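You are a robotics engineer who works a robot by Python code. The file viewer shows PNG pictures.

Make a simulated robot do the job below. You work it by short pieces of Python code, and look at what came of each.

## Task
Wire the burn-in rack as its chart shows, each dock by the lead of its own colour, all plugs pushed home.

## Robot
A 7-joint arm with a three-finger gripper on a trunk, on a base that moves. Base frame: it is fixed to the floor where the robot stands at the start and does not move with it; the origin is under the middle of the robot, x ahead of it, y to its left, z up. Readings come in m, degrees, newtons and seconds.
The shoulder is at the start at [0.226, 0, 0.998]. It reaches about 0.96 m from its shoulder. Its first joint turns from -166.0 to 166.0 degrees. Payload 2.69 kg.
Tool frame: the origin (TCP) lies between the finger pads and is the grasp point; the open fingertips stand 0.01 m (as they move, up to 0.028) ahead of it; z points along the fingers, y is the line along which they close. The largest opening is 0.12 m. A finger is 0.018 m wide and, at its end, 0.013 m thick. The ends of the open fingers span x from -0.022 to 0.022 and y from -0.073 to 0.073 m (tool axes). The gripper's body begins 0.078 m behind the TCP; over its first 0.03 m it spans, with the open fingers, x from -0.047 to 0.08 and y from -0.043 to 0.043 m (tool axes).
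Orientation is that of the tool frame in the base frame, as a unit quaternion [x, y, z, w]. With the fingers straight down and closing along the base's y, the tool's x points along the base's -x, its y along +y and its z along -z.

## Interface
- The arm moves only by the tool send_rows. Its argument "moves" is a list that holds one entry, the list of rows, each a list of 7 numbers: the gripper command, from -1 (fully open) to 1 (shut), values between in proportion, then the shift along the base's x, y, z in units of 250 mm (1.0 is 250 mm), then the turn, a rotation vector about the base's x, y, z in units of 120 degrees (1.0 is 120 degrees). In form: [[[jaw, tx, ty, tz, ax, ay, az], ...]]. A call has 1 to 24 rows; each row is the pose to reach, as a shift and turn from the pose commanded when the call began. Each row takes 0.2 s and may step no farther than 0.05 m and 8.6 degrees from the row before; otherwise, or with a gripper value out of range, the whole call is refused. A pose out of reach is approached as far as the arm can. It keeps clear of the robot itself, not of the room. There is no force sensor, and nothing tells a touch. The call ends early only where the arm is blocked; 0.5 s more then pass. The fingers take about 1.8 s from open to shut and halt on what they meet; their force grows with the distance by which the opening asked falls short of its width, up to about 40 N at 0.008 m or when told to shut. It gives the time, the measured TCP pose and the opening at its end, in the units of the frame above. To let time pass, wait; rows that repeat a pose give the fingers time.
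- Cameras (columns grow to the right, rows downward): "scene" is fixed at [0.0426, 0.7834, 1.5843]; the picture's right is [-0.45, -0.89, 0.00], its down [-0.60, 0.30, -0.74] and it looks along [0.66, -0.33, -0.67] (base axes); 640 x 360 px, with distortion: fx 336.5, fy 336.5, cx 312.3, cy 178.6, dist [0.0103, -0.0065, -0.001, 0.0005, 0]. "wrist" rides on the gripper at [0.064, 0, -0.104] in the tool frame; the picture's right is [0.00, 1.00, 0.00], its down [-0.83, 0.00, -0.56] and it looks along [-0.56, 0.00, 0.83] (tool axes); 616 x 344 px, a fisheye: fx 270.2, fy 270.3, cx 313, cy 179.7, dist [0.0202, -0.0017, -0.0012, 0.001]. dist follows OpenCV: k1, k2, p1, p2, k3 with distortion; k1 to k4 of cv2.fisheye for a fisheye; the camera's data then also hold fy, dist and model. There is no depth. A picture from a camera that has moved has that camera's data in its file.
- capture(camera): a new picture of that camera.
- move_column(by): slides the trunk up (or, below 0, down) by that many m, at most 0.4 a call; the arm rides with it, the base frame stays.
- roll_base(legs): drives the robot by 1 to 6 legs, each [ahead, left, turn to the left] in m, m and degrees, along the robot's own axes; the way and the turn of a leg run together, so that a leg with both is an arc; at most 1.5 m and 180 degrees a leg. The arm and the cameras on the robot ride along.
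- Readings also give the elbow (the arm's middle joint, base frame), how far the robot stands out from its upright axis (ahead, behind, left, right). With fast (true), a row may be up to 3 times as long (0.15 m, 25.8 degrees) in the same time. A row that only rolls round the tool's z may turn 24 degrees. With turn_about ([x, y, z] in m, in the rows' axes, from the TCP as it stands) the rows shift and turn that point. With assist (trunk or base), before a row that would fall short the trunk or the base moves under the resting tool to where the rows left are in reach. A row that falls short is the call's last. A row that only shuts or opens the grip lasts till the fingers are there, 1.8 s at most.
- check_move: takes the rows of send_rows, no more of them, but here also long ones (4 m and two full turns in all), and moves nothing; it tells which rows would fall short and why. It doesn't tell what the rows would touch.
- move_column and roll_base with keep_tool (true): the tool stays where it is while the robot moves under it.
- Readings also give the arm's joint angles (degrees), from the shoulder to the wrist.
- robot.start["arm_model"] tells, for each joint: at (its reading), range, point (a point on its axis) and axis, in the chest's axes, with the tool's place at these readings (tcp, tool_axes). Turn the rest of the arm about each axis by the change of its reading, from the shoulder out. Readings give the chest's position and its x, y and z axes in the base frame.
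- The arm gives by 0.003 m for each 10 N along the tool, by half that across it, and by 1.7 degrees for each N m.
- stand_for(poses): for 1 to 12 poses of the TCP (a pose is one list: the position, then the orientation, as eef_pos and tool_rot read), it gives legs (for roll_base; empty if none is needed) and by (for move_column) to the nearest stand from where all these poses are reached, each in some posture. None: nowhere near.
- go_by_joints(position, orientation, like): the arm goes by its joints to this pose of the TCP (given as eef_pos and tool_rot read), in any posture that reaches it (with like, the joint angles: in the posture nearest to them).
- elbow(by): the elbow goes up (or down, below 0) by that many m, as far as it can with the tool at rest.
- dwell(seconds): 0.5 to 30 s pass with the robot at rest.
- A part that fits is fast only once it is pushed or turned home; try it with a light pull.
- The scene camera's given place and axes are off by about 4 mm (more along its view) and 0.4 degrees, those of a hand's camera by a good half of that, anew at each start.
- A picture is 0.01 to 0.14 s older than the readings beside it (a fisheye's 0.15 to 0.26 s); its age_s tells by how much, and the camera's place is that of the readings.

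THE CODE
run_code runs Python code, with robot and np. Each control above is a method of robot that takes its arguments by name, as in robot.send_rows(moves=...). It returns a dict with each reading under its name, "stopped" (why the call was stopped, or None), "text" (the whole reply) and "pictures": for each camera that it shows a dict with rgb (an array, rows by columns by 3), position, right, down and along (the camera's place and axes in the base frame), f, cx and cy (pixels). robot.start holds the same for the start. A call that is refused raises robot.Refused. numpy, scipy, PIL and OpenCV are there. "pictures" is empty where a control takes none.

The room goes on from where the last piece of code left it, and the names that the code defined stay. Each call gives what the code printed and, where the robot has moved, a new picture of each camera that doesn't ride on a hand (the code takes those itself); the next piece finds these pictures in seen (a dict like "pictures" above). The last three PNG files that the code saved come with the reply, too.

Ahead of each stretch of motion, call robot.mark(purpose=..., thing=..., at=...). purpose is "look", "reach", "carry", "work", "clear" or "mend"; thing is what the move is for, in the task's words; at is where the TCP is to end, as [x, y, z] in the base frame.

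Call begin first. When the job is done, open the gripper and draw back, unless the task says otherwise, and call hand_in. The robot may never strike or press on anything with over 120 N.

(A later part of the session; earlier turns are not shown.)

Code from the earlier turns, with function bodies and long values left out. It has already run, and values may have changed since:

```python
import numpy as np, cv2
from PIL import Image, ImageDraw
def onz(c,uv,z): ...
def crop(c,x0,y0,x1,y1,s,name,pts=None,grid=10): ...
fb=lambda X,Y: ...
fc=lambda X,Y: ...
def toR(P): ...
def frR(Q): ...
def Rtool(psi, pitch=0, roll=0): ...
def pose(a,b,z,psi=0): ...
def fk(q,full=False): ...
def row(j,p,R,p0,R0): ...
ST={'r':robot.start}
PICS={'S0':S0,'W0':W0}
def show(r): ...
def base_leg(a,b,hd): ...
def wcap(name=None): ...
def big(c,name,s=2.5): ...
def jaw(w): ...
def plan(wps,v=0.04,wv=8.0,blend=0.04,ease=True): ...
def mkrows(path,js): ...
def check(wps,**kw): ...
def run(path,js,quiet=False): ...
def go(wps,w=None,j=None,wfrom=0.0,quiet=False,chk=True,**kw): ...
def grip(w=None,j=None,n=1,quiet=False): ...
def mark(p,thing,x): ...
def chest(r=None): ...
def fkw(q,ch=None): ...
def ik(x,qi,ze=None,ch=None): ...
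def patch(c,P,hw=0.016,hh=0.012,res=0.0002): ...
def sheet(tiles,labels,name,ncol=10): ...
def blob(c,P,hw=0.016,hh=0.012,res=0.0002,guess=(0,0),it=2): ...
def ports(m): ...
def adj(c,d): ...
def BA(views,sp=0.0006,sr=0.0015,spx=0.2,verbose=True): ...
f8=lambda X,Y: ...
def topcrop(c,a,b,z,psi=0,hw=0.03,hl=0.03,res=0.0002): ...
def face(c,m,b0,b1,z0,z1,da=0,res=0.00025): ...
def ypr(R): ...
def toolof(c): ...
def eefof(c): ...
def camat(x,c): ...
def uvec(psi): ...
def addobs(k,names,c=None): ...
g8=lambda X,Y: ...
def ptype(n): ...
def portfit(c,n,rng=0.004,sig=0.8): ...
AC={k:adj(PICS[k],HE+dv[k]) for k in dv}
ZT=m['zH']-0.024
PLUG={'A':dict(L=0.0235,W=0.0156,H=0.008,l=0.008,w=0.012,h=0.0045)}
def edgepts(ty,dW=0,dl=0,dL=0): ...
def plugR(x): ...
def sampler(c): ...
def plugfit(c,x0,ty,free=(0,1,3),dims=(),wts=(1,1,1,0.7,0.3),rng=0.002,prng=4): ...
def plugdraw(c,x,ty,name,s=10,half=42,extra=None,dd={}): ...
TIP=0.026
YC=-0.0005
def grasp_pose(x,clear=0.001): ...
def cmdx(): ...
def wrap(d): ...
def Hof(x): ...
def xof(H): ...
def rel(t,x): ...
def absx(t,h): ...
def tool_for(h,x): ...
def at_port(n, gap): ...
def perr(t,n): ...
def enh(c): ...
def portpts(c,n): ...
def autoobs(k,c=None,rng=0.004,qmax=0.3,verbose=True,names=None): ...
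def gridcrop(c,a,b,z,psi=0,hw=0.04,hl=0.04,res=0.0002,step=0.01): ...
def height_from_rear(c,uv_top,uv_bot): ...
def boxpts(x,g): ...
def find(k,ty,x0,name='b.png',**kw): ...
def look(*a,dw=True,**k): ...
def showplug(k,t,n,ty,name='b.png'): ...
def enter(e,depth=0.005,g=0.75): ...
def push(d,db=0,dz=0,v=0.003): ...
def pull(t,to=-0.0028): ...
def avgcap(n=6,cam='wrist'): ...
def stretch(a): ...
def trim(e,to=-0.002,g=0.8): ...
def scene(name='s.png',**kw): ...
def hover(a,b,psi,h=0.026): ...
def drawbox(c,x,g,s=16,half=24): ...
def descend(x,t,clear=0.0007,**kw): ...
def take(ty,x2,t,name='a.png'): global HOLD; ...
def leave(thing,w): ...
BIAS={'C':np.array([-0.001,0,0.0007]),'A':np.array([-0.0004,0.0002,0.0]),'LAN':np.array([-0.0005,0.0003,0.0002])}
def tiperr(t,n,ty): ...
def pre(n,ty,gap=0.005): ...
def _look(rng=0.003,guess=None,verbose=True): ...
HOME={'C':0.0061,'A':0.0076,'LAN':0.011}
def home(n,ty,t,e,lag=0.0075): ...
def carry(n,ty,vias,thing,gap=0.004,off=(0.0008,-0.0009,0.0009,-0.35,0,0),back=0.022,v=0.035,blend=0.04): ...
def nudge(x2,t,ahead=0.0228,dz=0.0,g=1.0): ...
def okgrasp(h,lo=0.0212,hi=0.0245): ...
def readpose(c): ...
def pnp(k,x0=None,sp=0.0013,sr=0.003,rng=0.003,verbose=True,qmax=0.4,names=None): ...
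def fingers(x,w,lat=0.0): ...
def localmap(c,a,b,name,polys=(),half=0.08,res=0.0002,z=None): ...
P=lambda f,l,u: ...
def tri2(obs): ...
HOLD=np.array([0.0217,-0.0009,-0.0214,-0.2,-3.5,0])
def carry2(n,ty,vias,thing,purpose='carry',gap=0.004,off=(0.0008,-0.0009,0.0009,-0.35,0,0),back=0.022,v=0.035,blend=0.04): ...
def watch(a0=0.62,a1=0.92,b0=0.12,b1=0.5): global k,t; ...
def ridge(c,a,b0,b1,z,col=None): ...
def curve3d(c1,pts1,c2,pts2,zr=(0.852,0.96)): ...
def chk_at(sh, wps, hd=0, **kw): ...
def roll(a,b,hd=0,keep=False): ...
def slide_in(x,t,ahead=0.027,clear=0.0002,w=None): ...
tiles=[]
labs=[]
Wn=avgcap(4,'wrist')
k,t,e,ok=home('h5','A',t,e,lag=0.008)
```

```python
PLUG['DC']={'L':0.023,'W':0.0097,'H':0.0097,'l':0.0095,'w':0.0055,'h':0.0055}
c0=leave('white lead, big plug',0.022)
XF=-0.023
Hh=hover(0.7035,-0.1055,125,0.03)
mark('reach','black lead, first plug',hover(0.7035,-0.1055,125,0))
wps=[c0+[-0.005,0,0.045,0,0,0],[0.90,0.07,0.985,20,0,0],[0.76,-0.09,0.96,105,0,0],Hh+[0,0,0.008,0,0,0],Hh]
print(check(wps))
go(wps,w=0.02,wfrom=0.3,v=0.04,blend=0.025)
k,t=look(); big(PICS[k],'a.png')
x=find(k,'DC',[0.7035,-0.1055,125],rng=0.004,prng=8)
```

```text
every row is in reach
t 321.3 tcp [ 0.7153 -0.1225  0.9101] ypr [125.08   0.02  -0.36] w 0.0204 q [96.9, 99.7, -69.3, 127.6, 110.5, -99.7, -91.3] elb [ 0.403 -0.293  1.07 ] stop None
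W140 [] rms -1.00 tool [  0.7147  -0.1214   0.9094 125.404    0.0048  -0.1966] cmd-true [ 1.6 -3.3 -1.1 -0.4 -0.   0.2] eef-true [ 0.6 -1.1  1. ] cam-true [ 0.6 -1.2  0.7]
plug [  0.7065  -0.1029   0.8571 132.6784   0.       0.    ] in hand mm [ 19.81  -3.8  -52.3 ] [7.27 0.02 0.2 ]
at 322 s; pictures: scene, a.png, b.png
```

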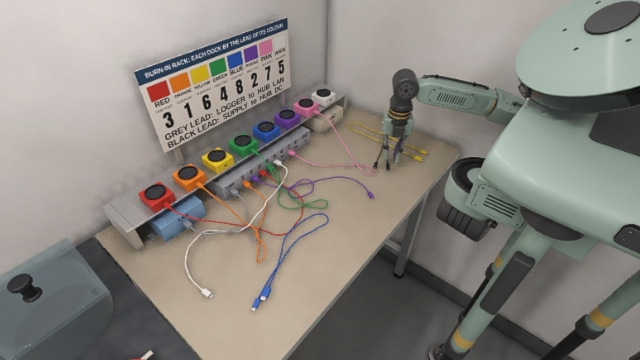

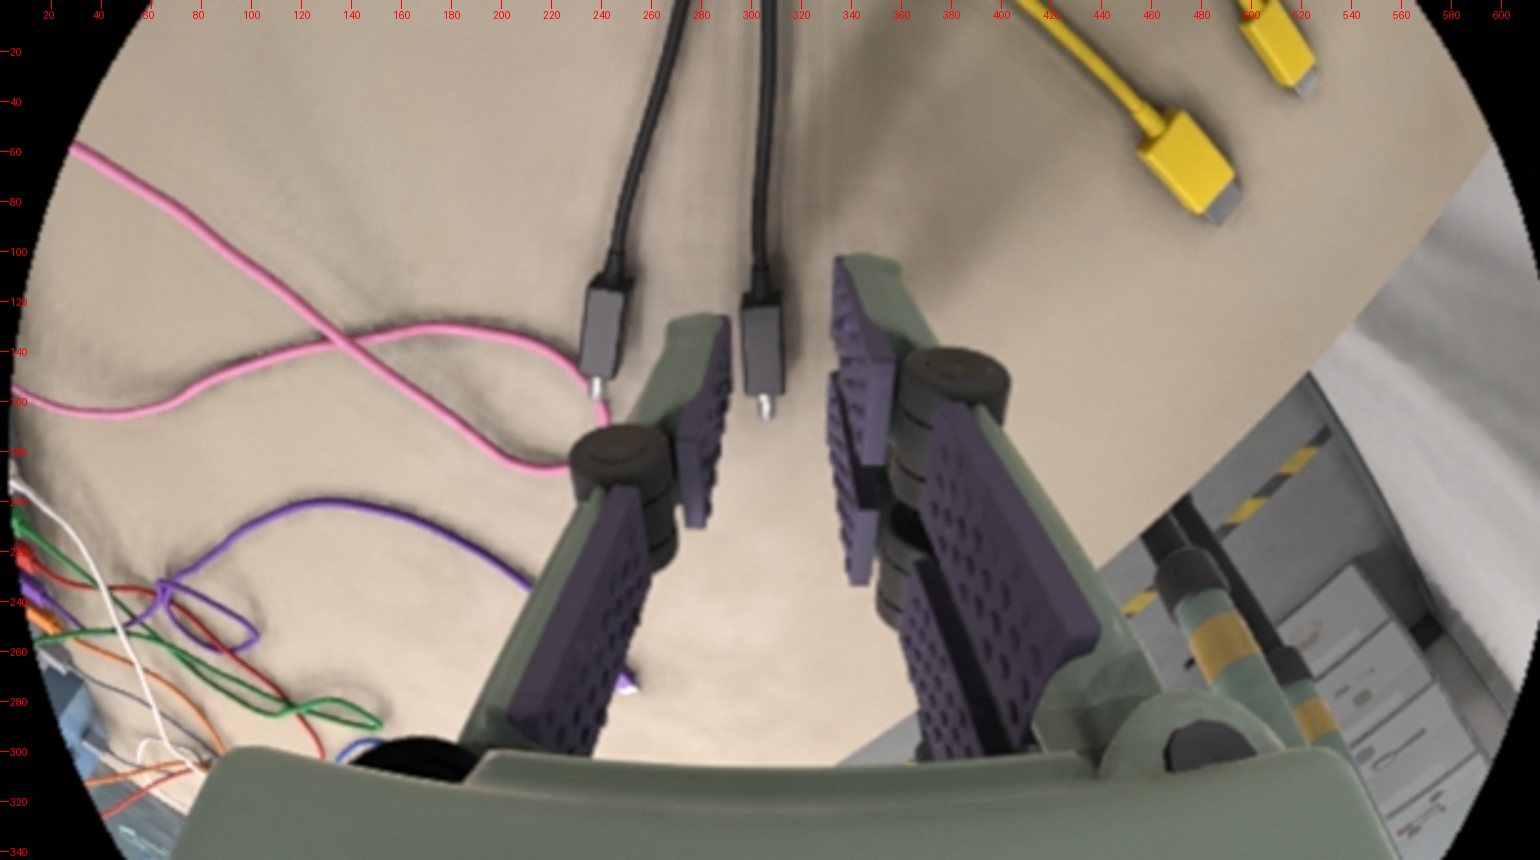

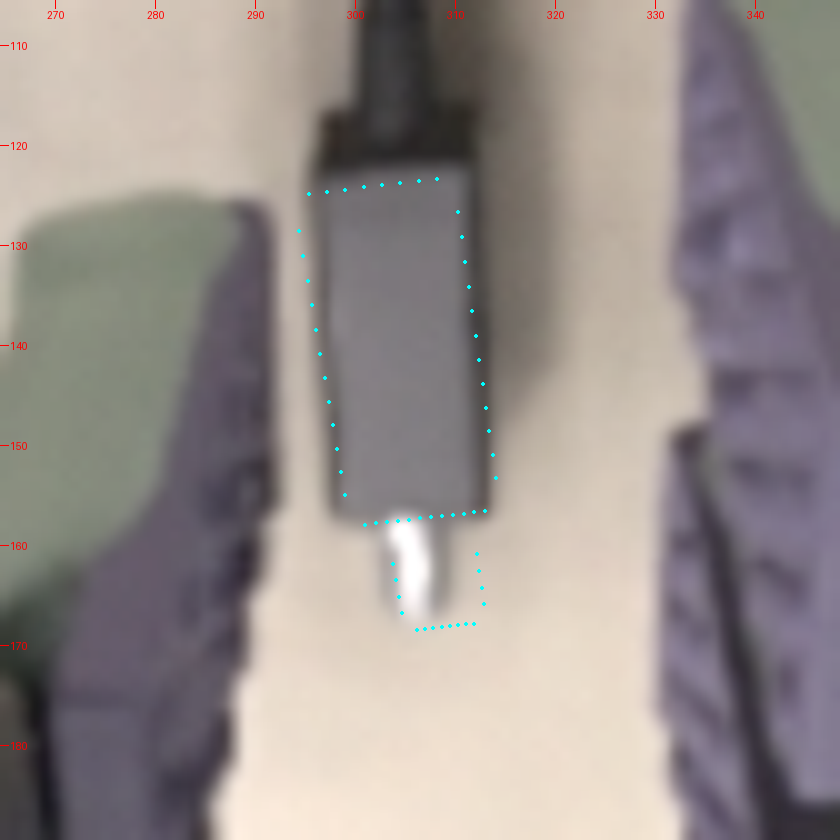

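```python
import inspect
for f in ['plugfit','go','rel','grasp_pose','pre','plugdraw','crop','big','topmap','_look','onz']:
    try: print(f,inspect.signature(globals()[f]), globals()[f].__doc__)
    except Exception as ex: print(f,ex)
k,t=look(dw=False); print(k,t)
big(PICS[k],'a.png')
S=scene('s.png',a0=0.55,a1=1.1,b0=-0.4,b1=0.66,res=0.0007)
x=np.array([0.7062,-0.1030,ZT+0.005,127.5,0,0]); plugdraw(enh(AC[k]),x,'DC','b.png')
print(XF,TIP,YC)
```

```text
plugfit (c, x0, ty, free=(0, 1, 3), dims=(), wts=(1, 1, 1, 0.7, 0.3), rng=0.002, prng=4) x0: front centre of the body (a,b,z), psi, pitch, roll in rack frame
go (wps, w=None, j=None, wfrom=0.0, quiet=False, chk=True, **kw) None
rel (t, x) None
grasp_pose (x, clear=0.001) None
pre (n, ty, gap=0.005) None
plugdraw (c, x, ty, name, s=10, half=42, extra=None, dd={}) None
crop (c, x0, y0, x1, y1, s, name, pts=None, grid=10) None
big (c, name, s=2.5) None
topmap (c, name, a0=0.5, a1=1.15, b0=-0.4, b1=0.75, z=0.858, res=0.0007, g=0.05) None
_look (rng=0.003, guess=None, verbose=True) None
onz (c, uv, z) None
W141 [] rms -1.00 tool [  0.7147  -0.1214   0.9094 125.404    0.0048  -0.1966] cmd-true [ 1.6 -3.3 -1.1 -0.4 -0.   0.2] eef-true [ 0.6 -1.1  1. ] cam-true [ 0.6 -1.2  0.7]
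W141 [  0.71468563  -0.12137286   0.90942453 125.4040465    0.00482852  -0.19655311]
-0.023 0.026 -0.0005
at 322 s; pictures: a.png, s.png, b.png
```

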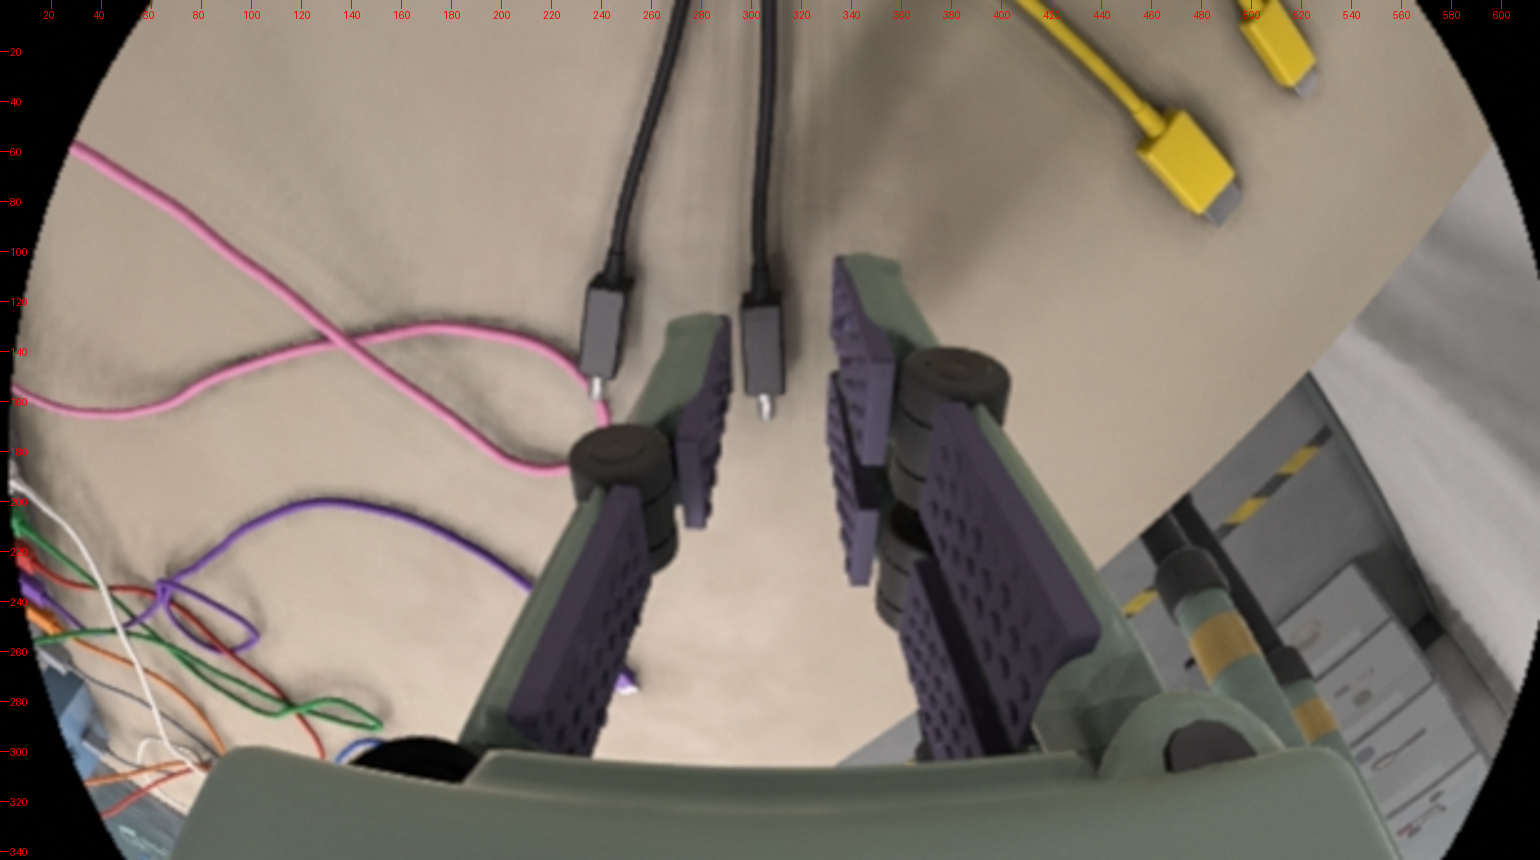

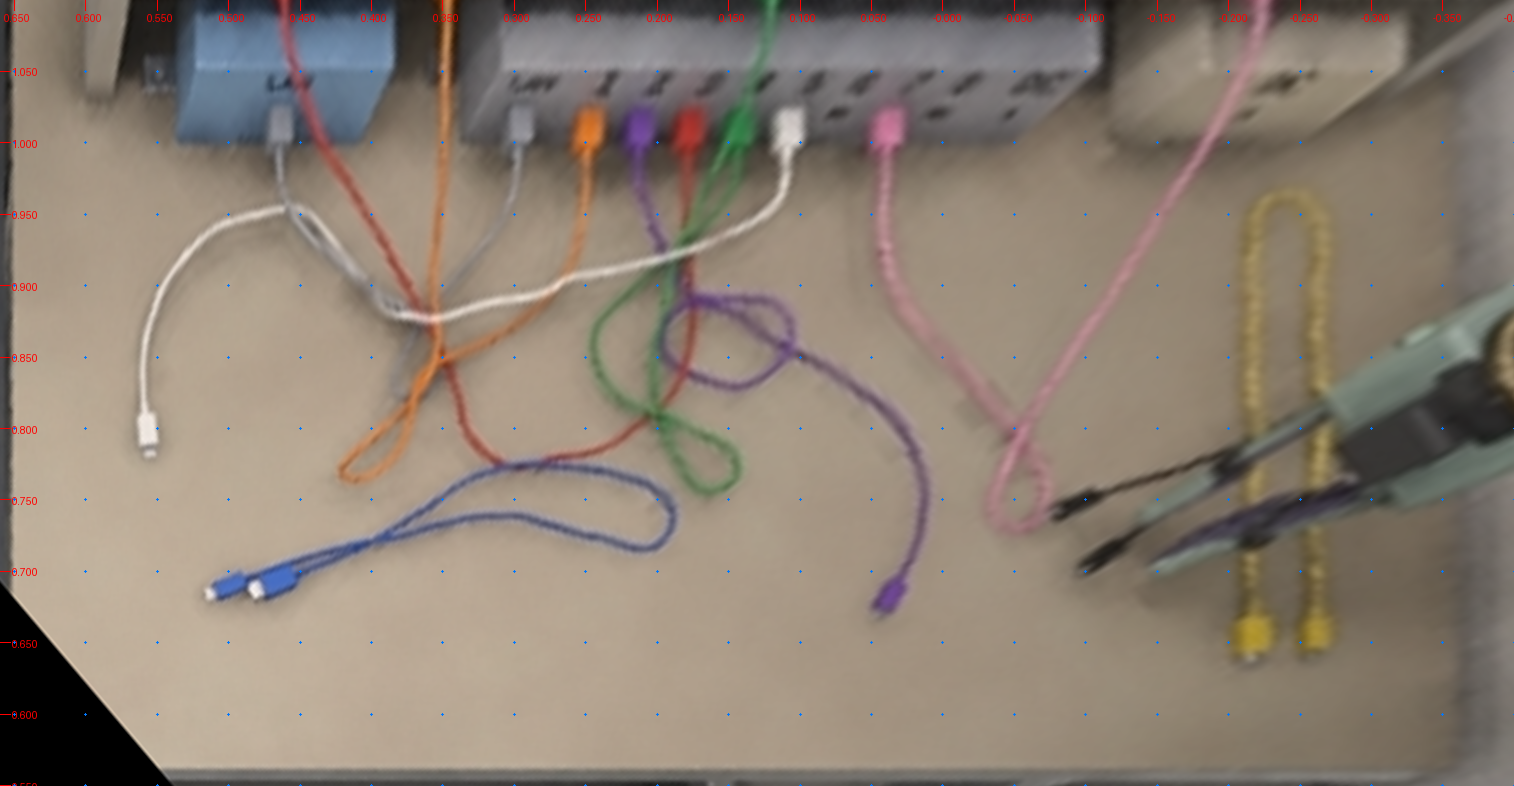

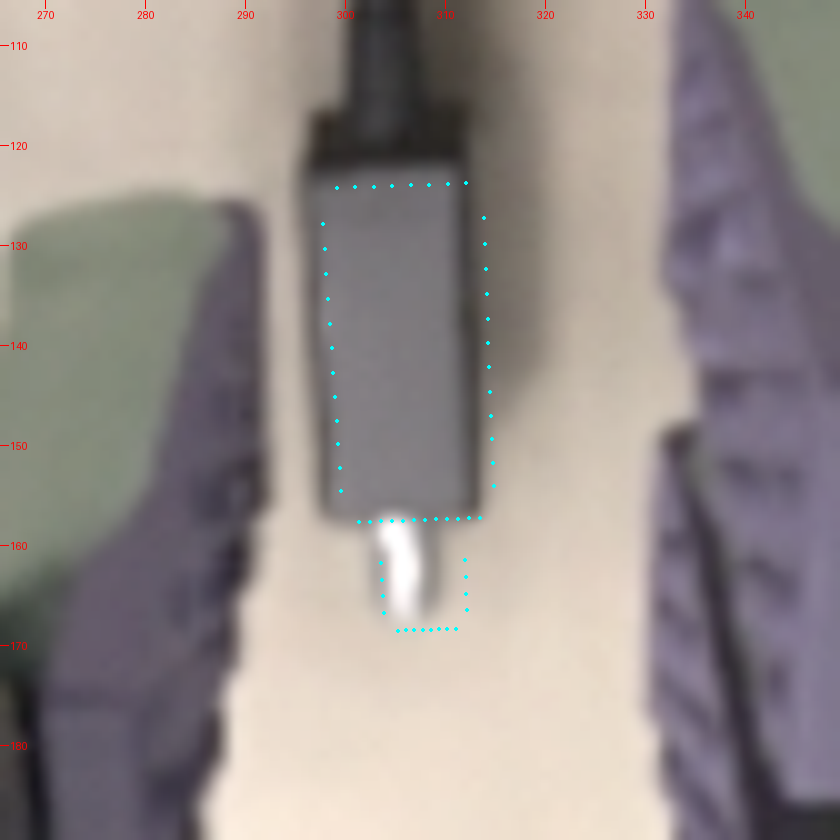

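```python
import dis
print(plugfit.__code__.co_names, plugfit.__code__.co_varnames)
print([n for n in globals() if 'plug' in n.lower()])
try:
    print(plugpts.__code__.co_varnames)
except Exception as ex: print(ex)
PLUG['DC'].update(L=0.024,W=0.010,H=0.010,l=0.009,w=0.005,h=0.005)
x0=np.array([0.7070,-0.1024,ZT+0.005,127.5,0,0])
for wts in [(1,1,1,0.0,0.3),(1,1,0,0,0),(1,1,1,0,0),(1,1,0,1,0),(1,0,0,0,0),(0,1,0,0,0)]:
    xx,dd=plugfit(AC[k],x0,'DC',wts=wts,rng=0,prng=0); print(wts,xx.round(4),dd)
plugdraw(enh(AC[k]),x0,'DC','b.png')
```

```text
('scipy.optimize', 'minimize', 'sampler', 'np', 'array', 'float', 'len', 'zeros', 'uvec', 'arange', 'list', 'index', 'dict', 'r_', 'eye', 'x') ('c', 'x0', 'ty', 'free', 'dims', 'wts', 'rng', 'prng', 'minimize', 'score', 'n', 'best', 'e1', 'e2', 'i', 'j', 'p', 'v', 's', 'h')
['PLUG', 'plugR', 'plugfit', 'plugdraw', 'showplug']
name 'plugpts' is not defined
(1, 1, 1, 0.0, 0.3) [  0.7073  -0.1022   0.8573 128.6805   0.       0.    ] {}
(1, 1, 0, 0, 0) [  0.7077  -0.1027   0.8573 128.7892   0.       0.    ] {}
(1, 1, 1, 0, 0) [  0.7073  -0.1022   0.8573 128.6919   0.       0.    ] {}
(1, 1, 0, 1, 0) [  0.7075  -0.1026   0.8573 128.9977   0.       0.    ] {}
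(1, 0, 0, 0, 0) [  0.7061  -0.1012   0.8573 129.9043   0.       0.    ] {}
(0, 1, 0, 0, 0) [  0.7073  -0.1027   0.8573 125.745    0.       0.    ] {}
at 322 s; pictures: b.png
```

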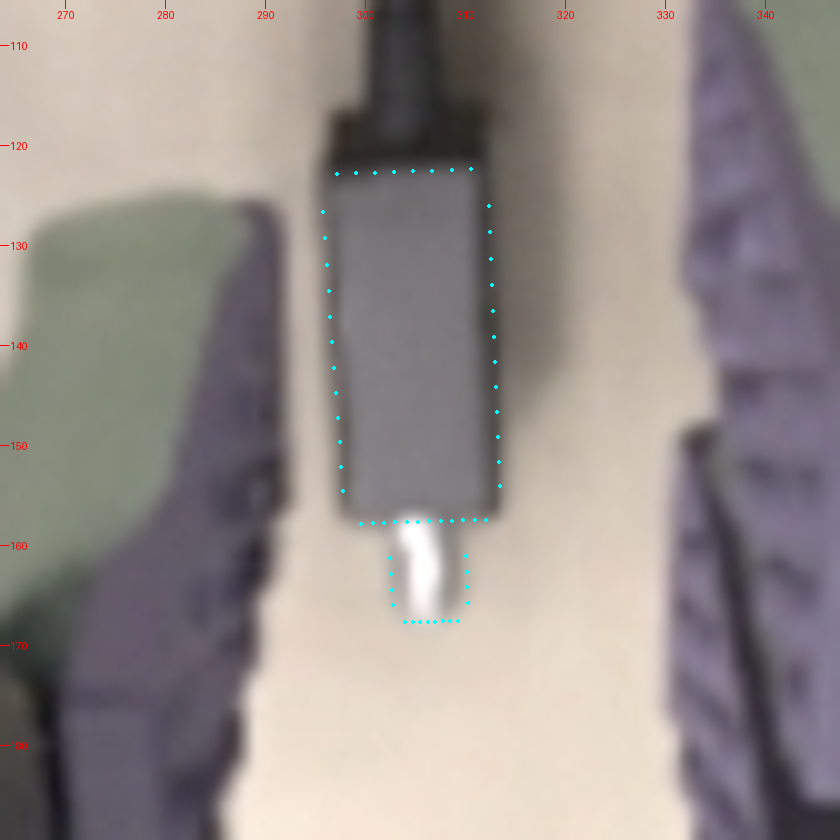

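```python
BIAS['DC']=np.array([-0.0005,0.0002,0]); HOME['DC']=0.0085
_pf=plugfit
def plugfit(c,x0,ty,**kw):
    if ty=='DC': kw.setdefault('wts',(1,1,1,0.0,0.3))
    return _pf(c,x0,ty,**kw)
x=np.array([0.7072,-0.1023,ZT+0.005,128.0,0,0])
descend(x,t)
k,t=look(); x2=find(k,'DC',[x[0],x[1],x[3]],rng=0.001,prng=0); big(PICS[k],'a.png')
```

```text
t 323.0 tcp [ 0.7224 -0.123   0.8805] ypr [127.58   0.19  -0.17] w 0.0204 q [96.0, 97.6, -73.6, 128.6, 106.2, -97.7, -93.3] elb [ 0.408 -0.296  1.056] stop None
W142 [] rms -1.00 tool [  0.7219  -0.1216   0.8793 127.928   -0.0548  -0.031 ] cmd-true [ 0.7 -2.4  1.1 -0.3  0.1  0. ] eef-true [ 0.5 -1.4  1. ] cam-true [ 0.7 -0.9  0.7]
plug [  0.7077  -0.1024   0.8573 129.7836   0.       0.    ] in hand mm [ 23.88  -0.58 -22.02] [1.86 0.06 0.03]
at 323 s; pictures: scene, b.png, a.png
```

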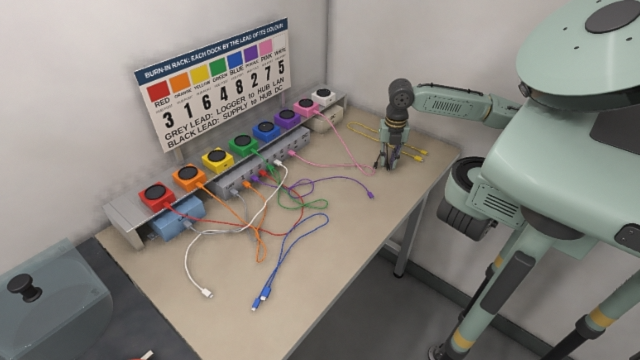

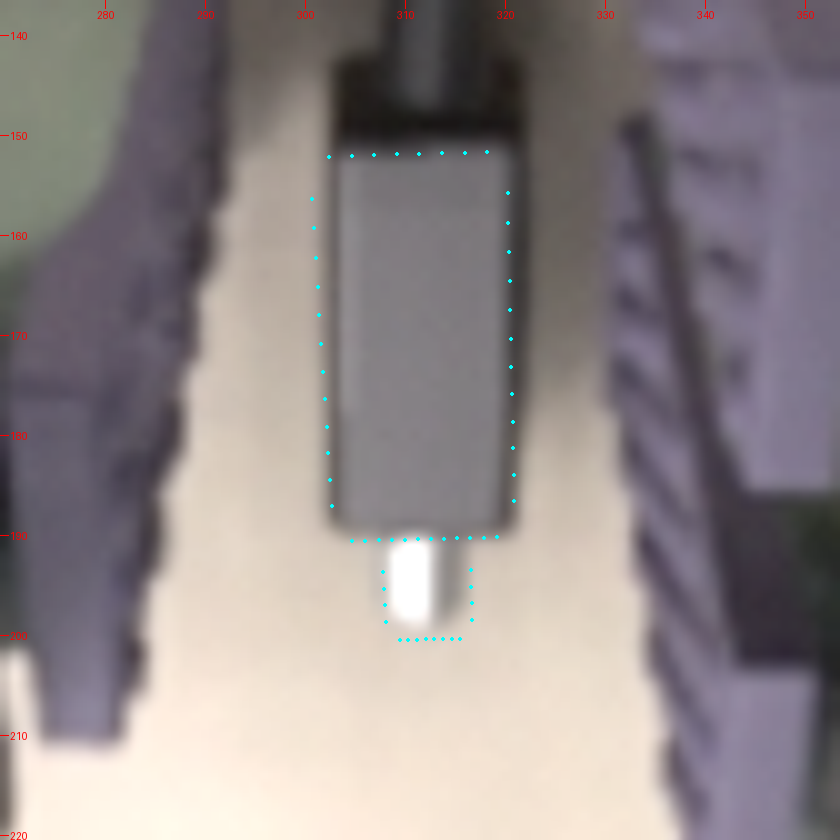

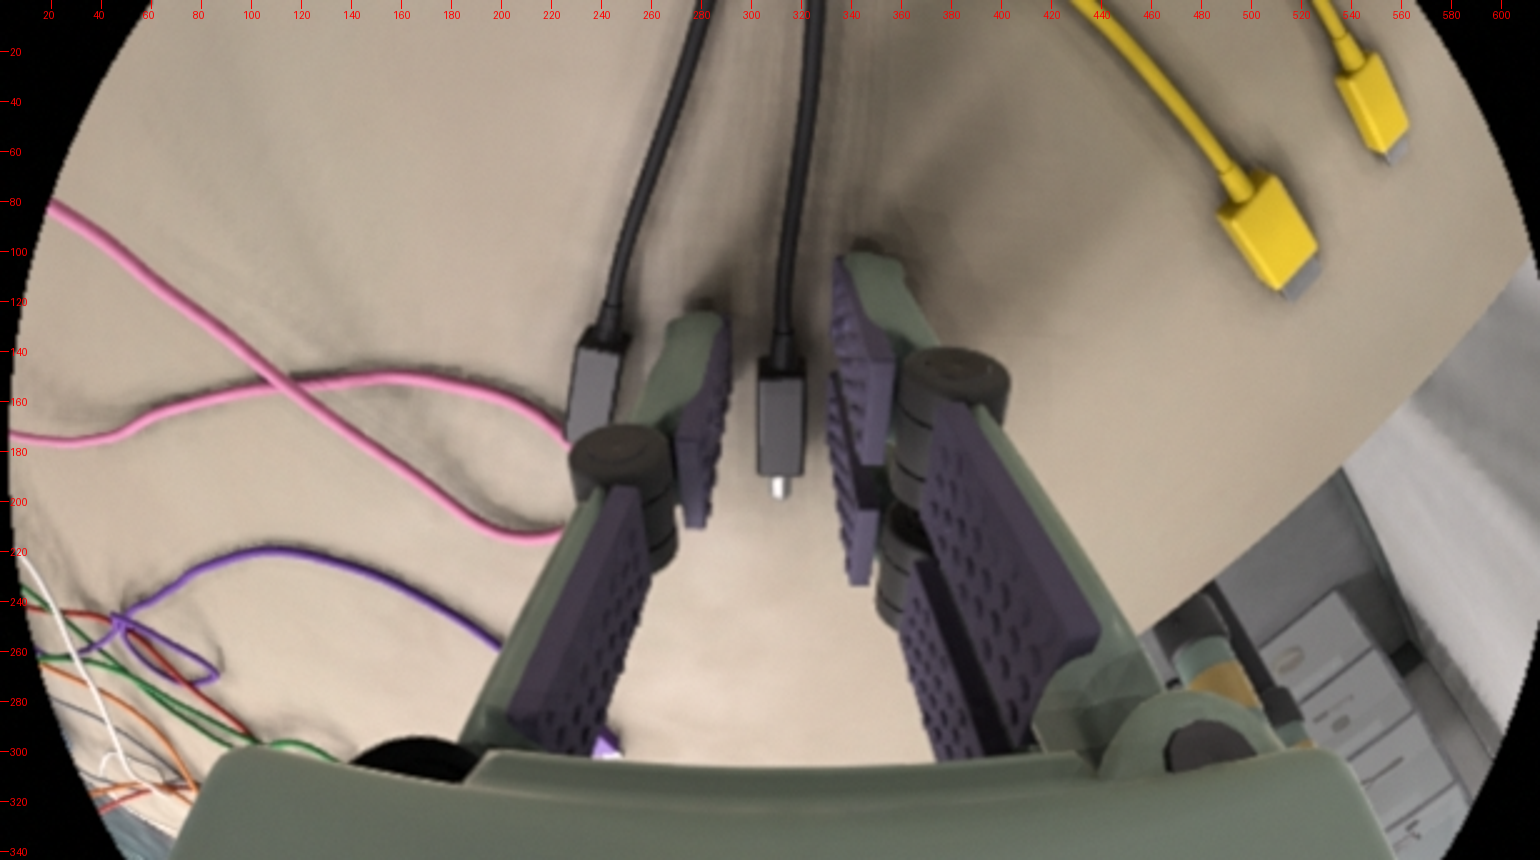

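```python
x2=np.array([0.7076,-0.1030,ZT+0.005,127.8,0,0])
k,t=take('DC',x2,t); print(HOLD, ST['r'].get('opening',None))
crop(enh(AC[k]),285,130,340,210,12,'b.png')
```

```text
t 324.8 tcp [ 0.7224 -0.123   0.8803] ypr [127.58   0.19  -0.17] w 0.0112 q [96.1, 97.6, -73.6, 128.6, 106.2, -97.6, -93.3] elb [ 0.41  -0.297  1.055] stop None
W143 [] rms -1.00 tool [  0.7219  -0.1216   0.8793 127.928   -0.0556  -0.031 ] cmd-true [ 0.7 -2.4  1.1 -0.3  0.1  0. ] eef-true [ 0.5 -1.4  1. ] cam-true [ 0.7 -0.9  0.7]
plug [  0.7071  -0.1029   0.8573 129.0224   0.       0.    ] in hand mm [ 23.89   0.21 -22.02] [1.09 0.06 0.03]
size-based dz mm -0.39
[ 0.02389015  0.00020963 -0.02201952  1.09433223  0.05619886  0.        ] None
at 325 s; pictures: scene, a.png, b.png
```

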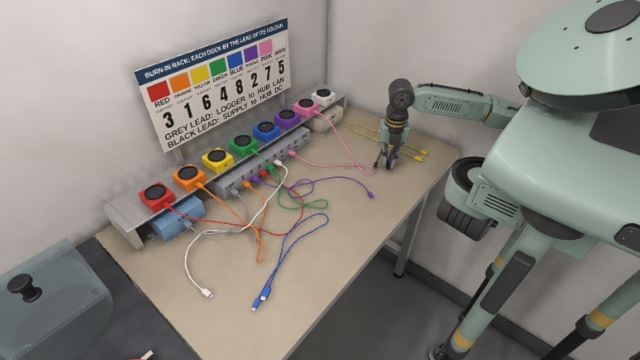

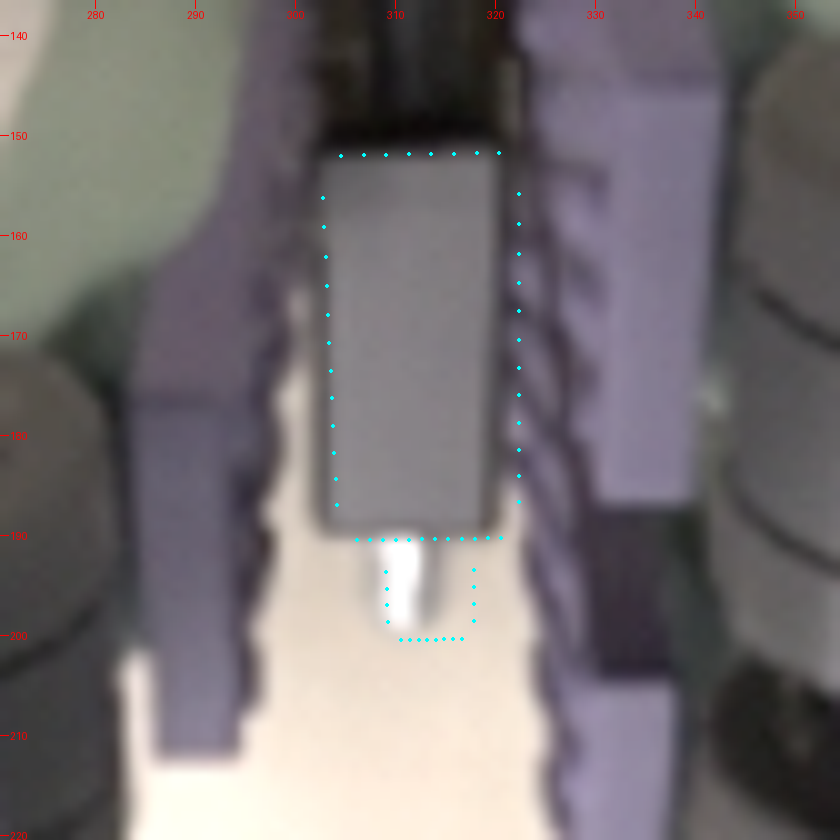

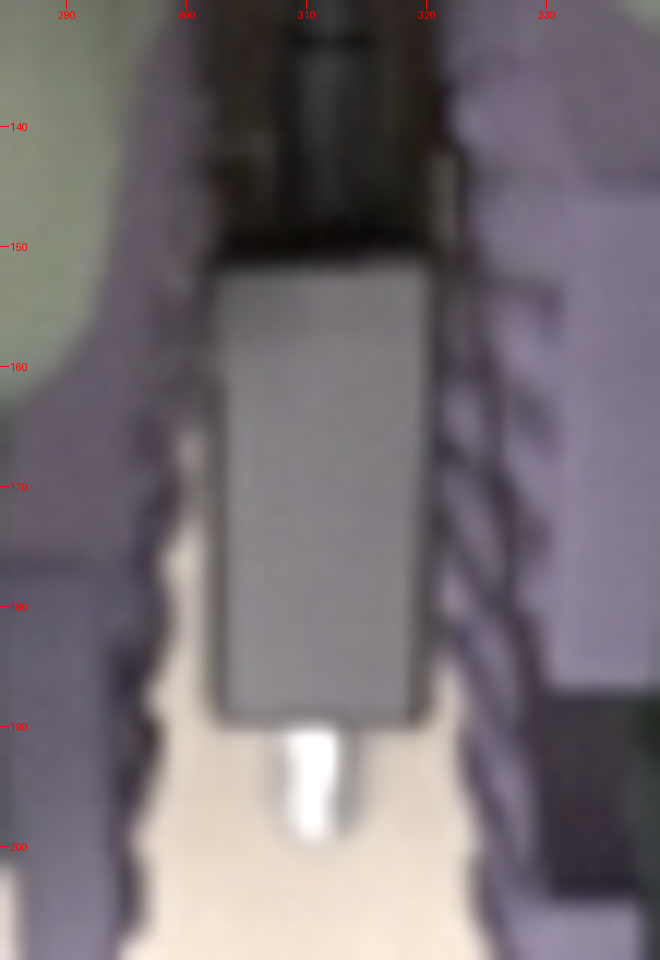

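```python
from scipy.ndimage import map_coordinates, gaussian_filter
def dcpix(c,u0,v0,v1,hw=9):
    g=np.asarray(c['rgb'],float).mean(2); out=[]
    for v in np.arange(v0,v1,3.0):
        us=np.arange(u0-hw-4,u0+hw+4,0.1); p=np.mean([map_coordinates(g,[np.full_like(us,v+dv),us],order=3) for dv in(-1,0,1)],0); d=np.gradient(p)
        L=(us>u0-hw-1.5)&(us<u0-hw+3.5); R_=(us>u0+hw-3.5)&(us<u0+hw+1.5)
        out.append((v,us[L][d[L].argmax()],us[R_][d[R_].argmin()]))
    return np.array(out)
o=dcpix(AC[k],311,155,188); print(np.c_[o,o[:,1:].mean(1)].round(2))
g=np.asarray(AC[k]['rgb'],float).mean(2)
print(g[195,304:319].round()); print(g[184:204,305].round()); print(g[184:204,311].round()); print(g[146:156,311].round())
for uv,z in[((310.9,189.8),ZT+0.010),((311.2,151.5),ZT+0.010),((310.9,199.6),ZT+0.005),((310.9,199.6),ZT+0.007)]:
    P=onz(AC[k],uv,z); print(P.round(4),(rel(t,np.r_[P[:2],z,t[3],0,0])[:3]*1e3).round(2))
```

```text
[[155.   302.7  320.   311.35]
 [158.   303.   320.1  311.55]
 [161.   303.4  319.9  311.65]
 [164.   303.5  319.7  311.6 ]
 [167.   303.6  319.8  311.7 ]
 [170.   303.6  319.5  311.55]
 [173.   303.6  319.1  311.35]
 [176.   303.6  318.9  311.25]
 [179.   303.6  318.8  311.2 ]
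 [182.   303.6  318.7  311.15]
 [185.   303.6  318.5  311.05]]
[144. 144. 139. 130. 129. 161. 203. 206. 164. 113. 105. 121. 137. 143. 146.]
[ 90.  90.  90.  91.  88.  83.  96. 134. 145. 144. 145. 144. 145. 147. 150. 152. 152. 153. 155. 156.]
[ 86.  85.  87.  87.  85.  80. 120. 199. 226. 225. 216. 206. 197. 192. 188. 173. 153. 152. 155. 158.]
[15. 13.  8.  5.  6. 15. 37. 64. 70. 69.]
Traceback (most recent call last):
  File "code172", line 13, in <module>
    P=onz(AC[k],uv,z); print(P.round(4),(rel(t,np.r_[P[:2],z,t[3],0,0])[:3]*1e3).round(2))
                                               ~~~~~^^^^^^^^^^^^^^^^^^
ValueError: all the input arrays must have same number of dimensions, but the array at index 0 has 2 dimension(s) and the array at index 1 has 1 dimension(s)
at 325 s; pictures: none, as the robot has not moved
```

```python
def inhand(c,t,uv,z):
    P=np.ravel(onz(c,uv,z)); return rel(t,np.r_[P[:2],z,t[3],0,0])[:3]
for uv,z in[((310.9,190.1),ZT+0.010),((311.6,151.9),ZT+0.010),((310.9,199.3),ZT+0.005),((310.9,199.3),ZT+0.007),((307.0,195),ZT+0.005),((314.8,195),ZT+0.005)]:
    print(uv,(inhand(AC[k],t,uv,z)*1e3).round(2))
# the DC ports in a stored picture
print([n for n in PICS][-5:], len(PICS))
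```

```text
(310.9, 190.1) [ 261.08 -164.48  -16.88]
(311.6, 151.9) [ 239.05 -173.45  -16.9 ]
(310.9, 199.3) [ 270.6  -160.49  -21.87]
(310.9, 199.3) [ 269.16 -161.08  -19.87]
(307.0, 195) [ 268.57 -163.82  -21.87]
(314.8, 195) [ 266.78 -159.64  -21.87]
['W139', 'W140', 'W141', 'W142', 'W143'] 147
at 325 s; pictures: none, as the robot has not moved
```

```python
def inhand(c,t,uv,z):
    P=toR(np.ravel(onz(c,uv,z))); return rel(t,np.r_[P[:2],z,t[3],0,0])[:3]
for uv,z in[((310.9,190.1),ZT+0.010),((311.6,151.9),ZT+0.010),((310.9,199.3),ZT+0.005),((310.9,199.3),ZT+0.007),((307.0,195),ZT+0.005),((314.8,195),ZT+0.005)]:
    print(uv,(inhand(AC[k],t,uv,z)*1e3).round(2))
```

```text
(310.9, 190.1) [ 23.66  -1.16 -17.02]
(311.6, 151.9) [ -0.13  -0.71 -17.04]
(310.9, 199.3) [ 33.98  -1.24 -22.01]
(310.9, 199.3) [ 32.42  -1.22 -20.01]
(307.0, 195) [ 30.81  -3.5  -22.01]
(314.8, 195) [ 30.8    1.05 -22.01]
at 325 s; pictures: none, as the robot has not moved
```

```python
PLUG['DC'].update(L=0.024,W=0.010,H=0.010,l=0.009,w=0.0043,h=0.0043)
HOLD=np.array([0.02366,-0.00116,-0.02202,-1.0,0.056,0]); BIAS['DC']=np.array([-0.0005,0.0002,0.0])
c0=cmdx()
vias=[c0+[0.003,-0.002,0.03,-3,0,0],[0.80,-0.15,0.93,70,0,0],[0.885,-0.182,0.912,10,0,0]]
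k,t,e=carry('sDC','DC',vias,'black lead, first plug to the supply DC socket')
```

```text
t 329.1 tcp [ 0.9656 -0.1889  0.9008] ypr [ 0.67  0.05 -0.22] w 0.0112 q [61.7, 108.3, -93.2, 73.5, 108.2, -92.3, 10.6] elb [ 0.607 -0.224  1.109] stop None
W144 ['purple', 'h8'] rms 0.01 tool [ 0.965  -0.1884  0.8984  0.9723 -0.025  -0.1526] cmd-true [ 1.9 -1.   0.8 -0.3 -0.   0.2] eef-true [ 0.4 -0.4  2.3] cam-true [ 0.7 -0.1  1.7]
tip vs sDC a -5.07  b -0.01  z 0.10 mm  ypr [-0.03  0.03 -0.15]
at 330 s; pictures: scene, b.png, c.png
```

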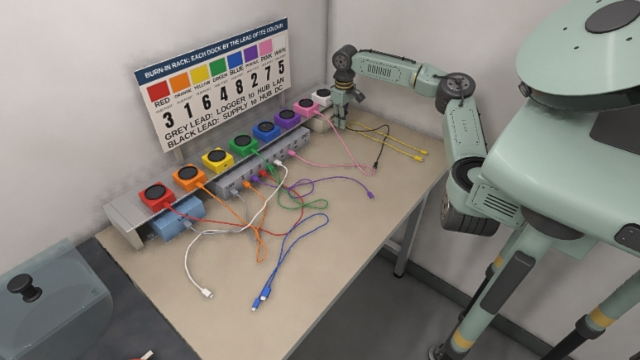

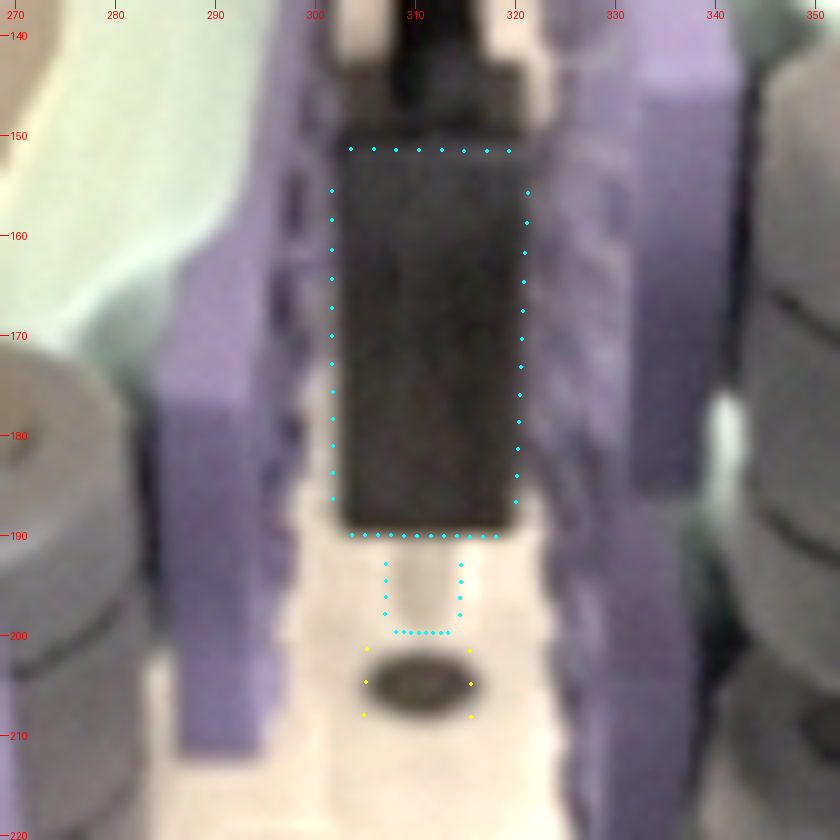

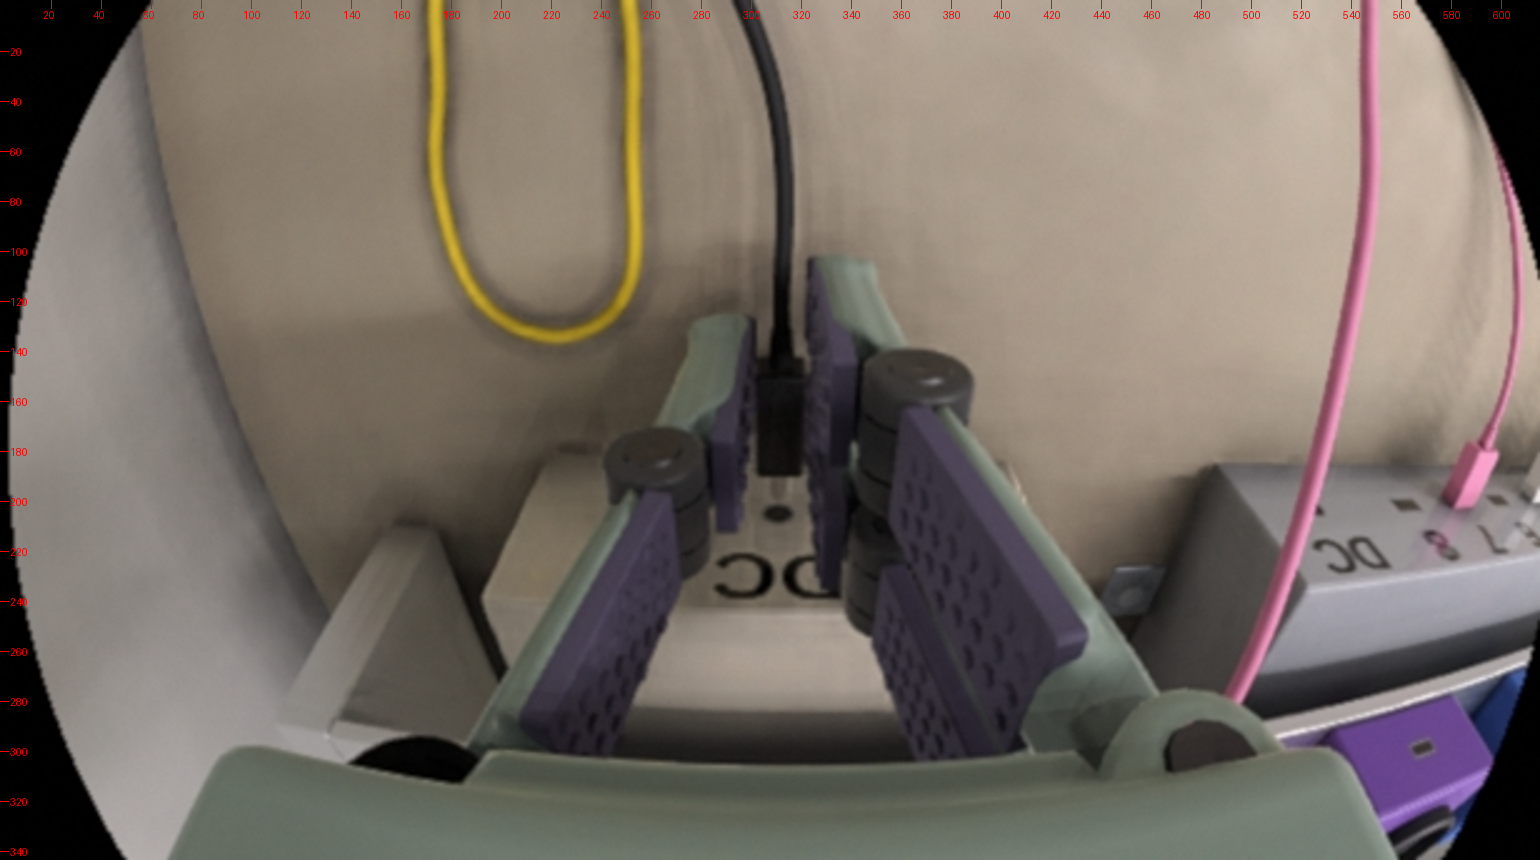

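```python
enter(e,0.004)
k,t=look(); e=tiperr(t,'sDC','DC'); showplug(k,t,'sDC','DC')
```

```text
t 330.7 tcp [ 0.9736 -0.1896  0.8999] ypr [ 0.67  0.18 -0.31] w 0.0112 q [60.0, 107.8, -93.4, 70.9, 107.8, -92.9, 9.7] elb [ 0.611 -0.225  1.109] stop None
W145 ['purple', 'h8'] rms 0.01 tool [ 0.9728 -0.1884  0.8987  0.925  -0.1771  0.0003] cmd-true [ 3.2 -0.9  0.4 -0.3  0.1  0. ] eef-true [ 1.  -1.2  1.2] cam-true [ 1.9 -1.2  0.9]
tip vs sDC a 2.60  b -0.01  z 0.39 mm  ypr [-0.08 -0.12 -0.  ]
at 331 s; pictures: scene, b.png
```

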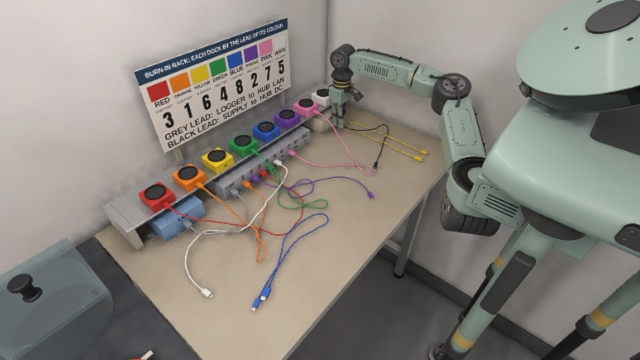

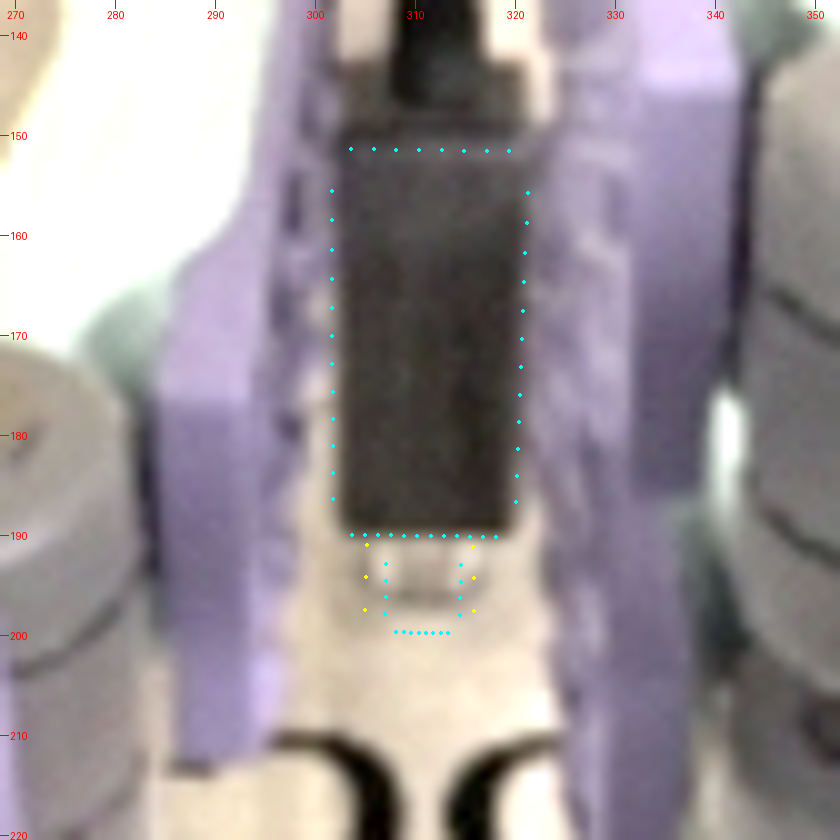

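```python
k,t,e,ok=home('sDC','DC',t,e,lag=0.008); big(PICS[k],'c.png')
```

```text
t 332.2 tcp [ 0.9791 -0.1894  0.8994] ypr [ 0.67  0.94 -0.03] w 0.0112 q [58.1, 107.4, -93.7, 68.1, 107.5, -94.1, 8.6] elb [ 0.626 -0.215  1.106] stop None
W146 ['h6', 'purple', 'h8'] rms 0.02 tool [ 0.9793 -0.1883  0.8988  1.1468 -0.9446  0.1325] cmd-true [ 7.4 -1.1  0.3 -0.5  0.9 -0.1] eef-true [-0.2 -1.1  0.6] cam-true [1.4 0.1 0.7]
tip vs sDC a 8.78  b 0.35  z 0.01 mm  ypr [ 0.15 -0.89  0.12]
t 333.4 tcp [ 0.9776 -0.1895  0.8993] ypr [ 0.54 -0.51 -0.34] w 0.0112 q [59.8, 107.5, -93.0, 70.7, 107.1, -92.6, 9.9] elb [ 0.616 -0.218  1.105] stop None
W147 ['purple', 'h8'] rms 0.03 tool [ 0.9778 -0.1882  0.8984  0.7795  0.6066 -0.103 ] cmd-true [-1.1 -1.2  0.8 -0.1 -0.7  0.1] eef-true [-0.3 -1.3  0.8] cam-true [ 1.  -0.8  1.7]
tip vs sDC a 7.96  b 0.09  z 0.46 mm  ypr [-0.22  0.66 -0.09]
CAME OUT
at 334 s; pictures: scene, b.png, c.png
```

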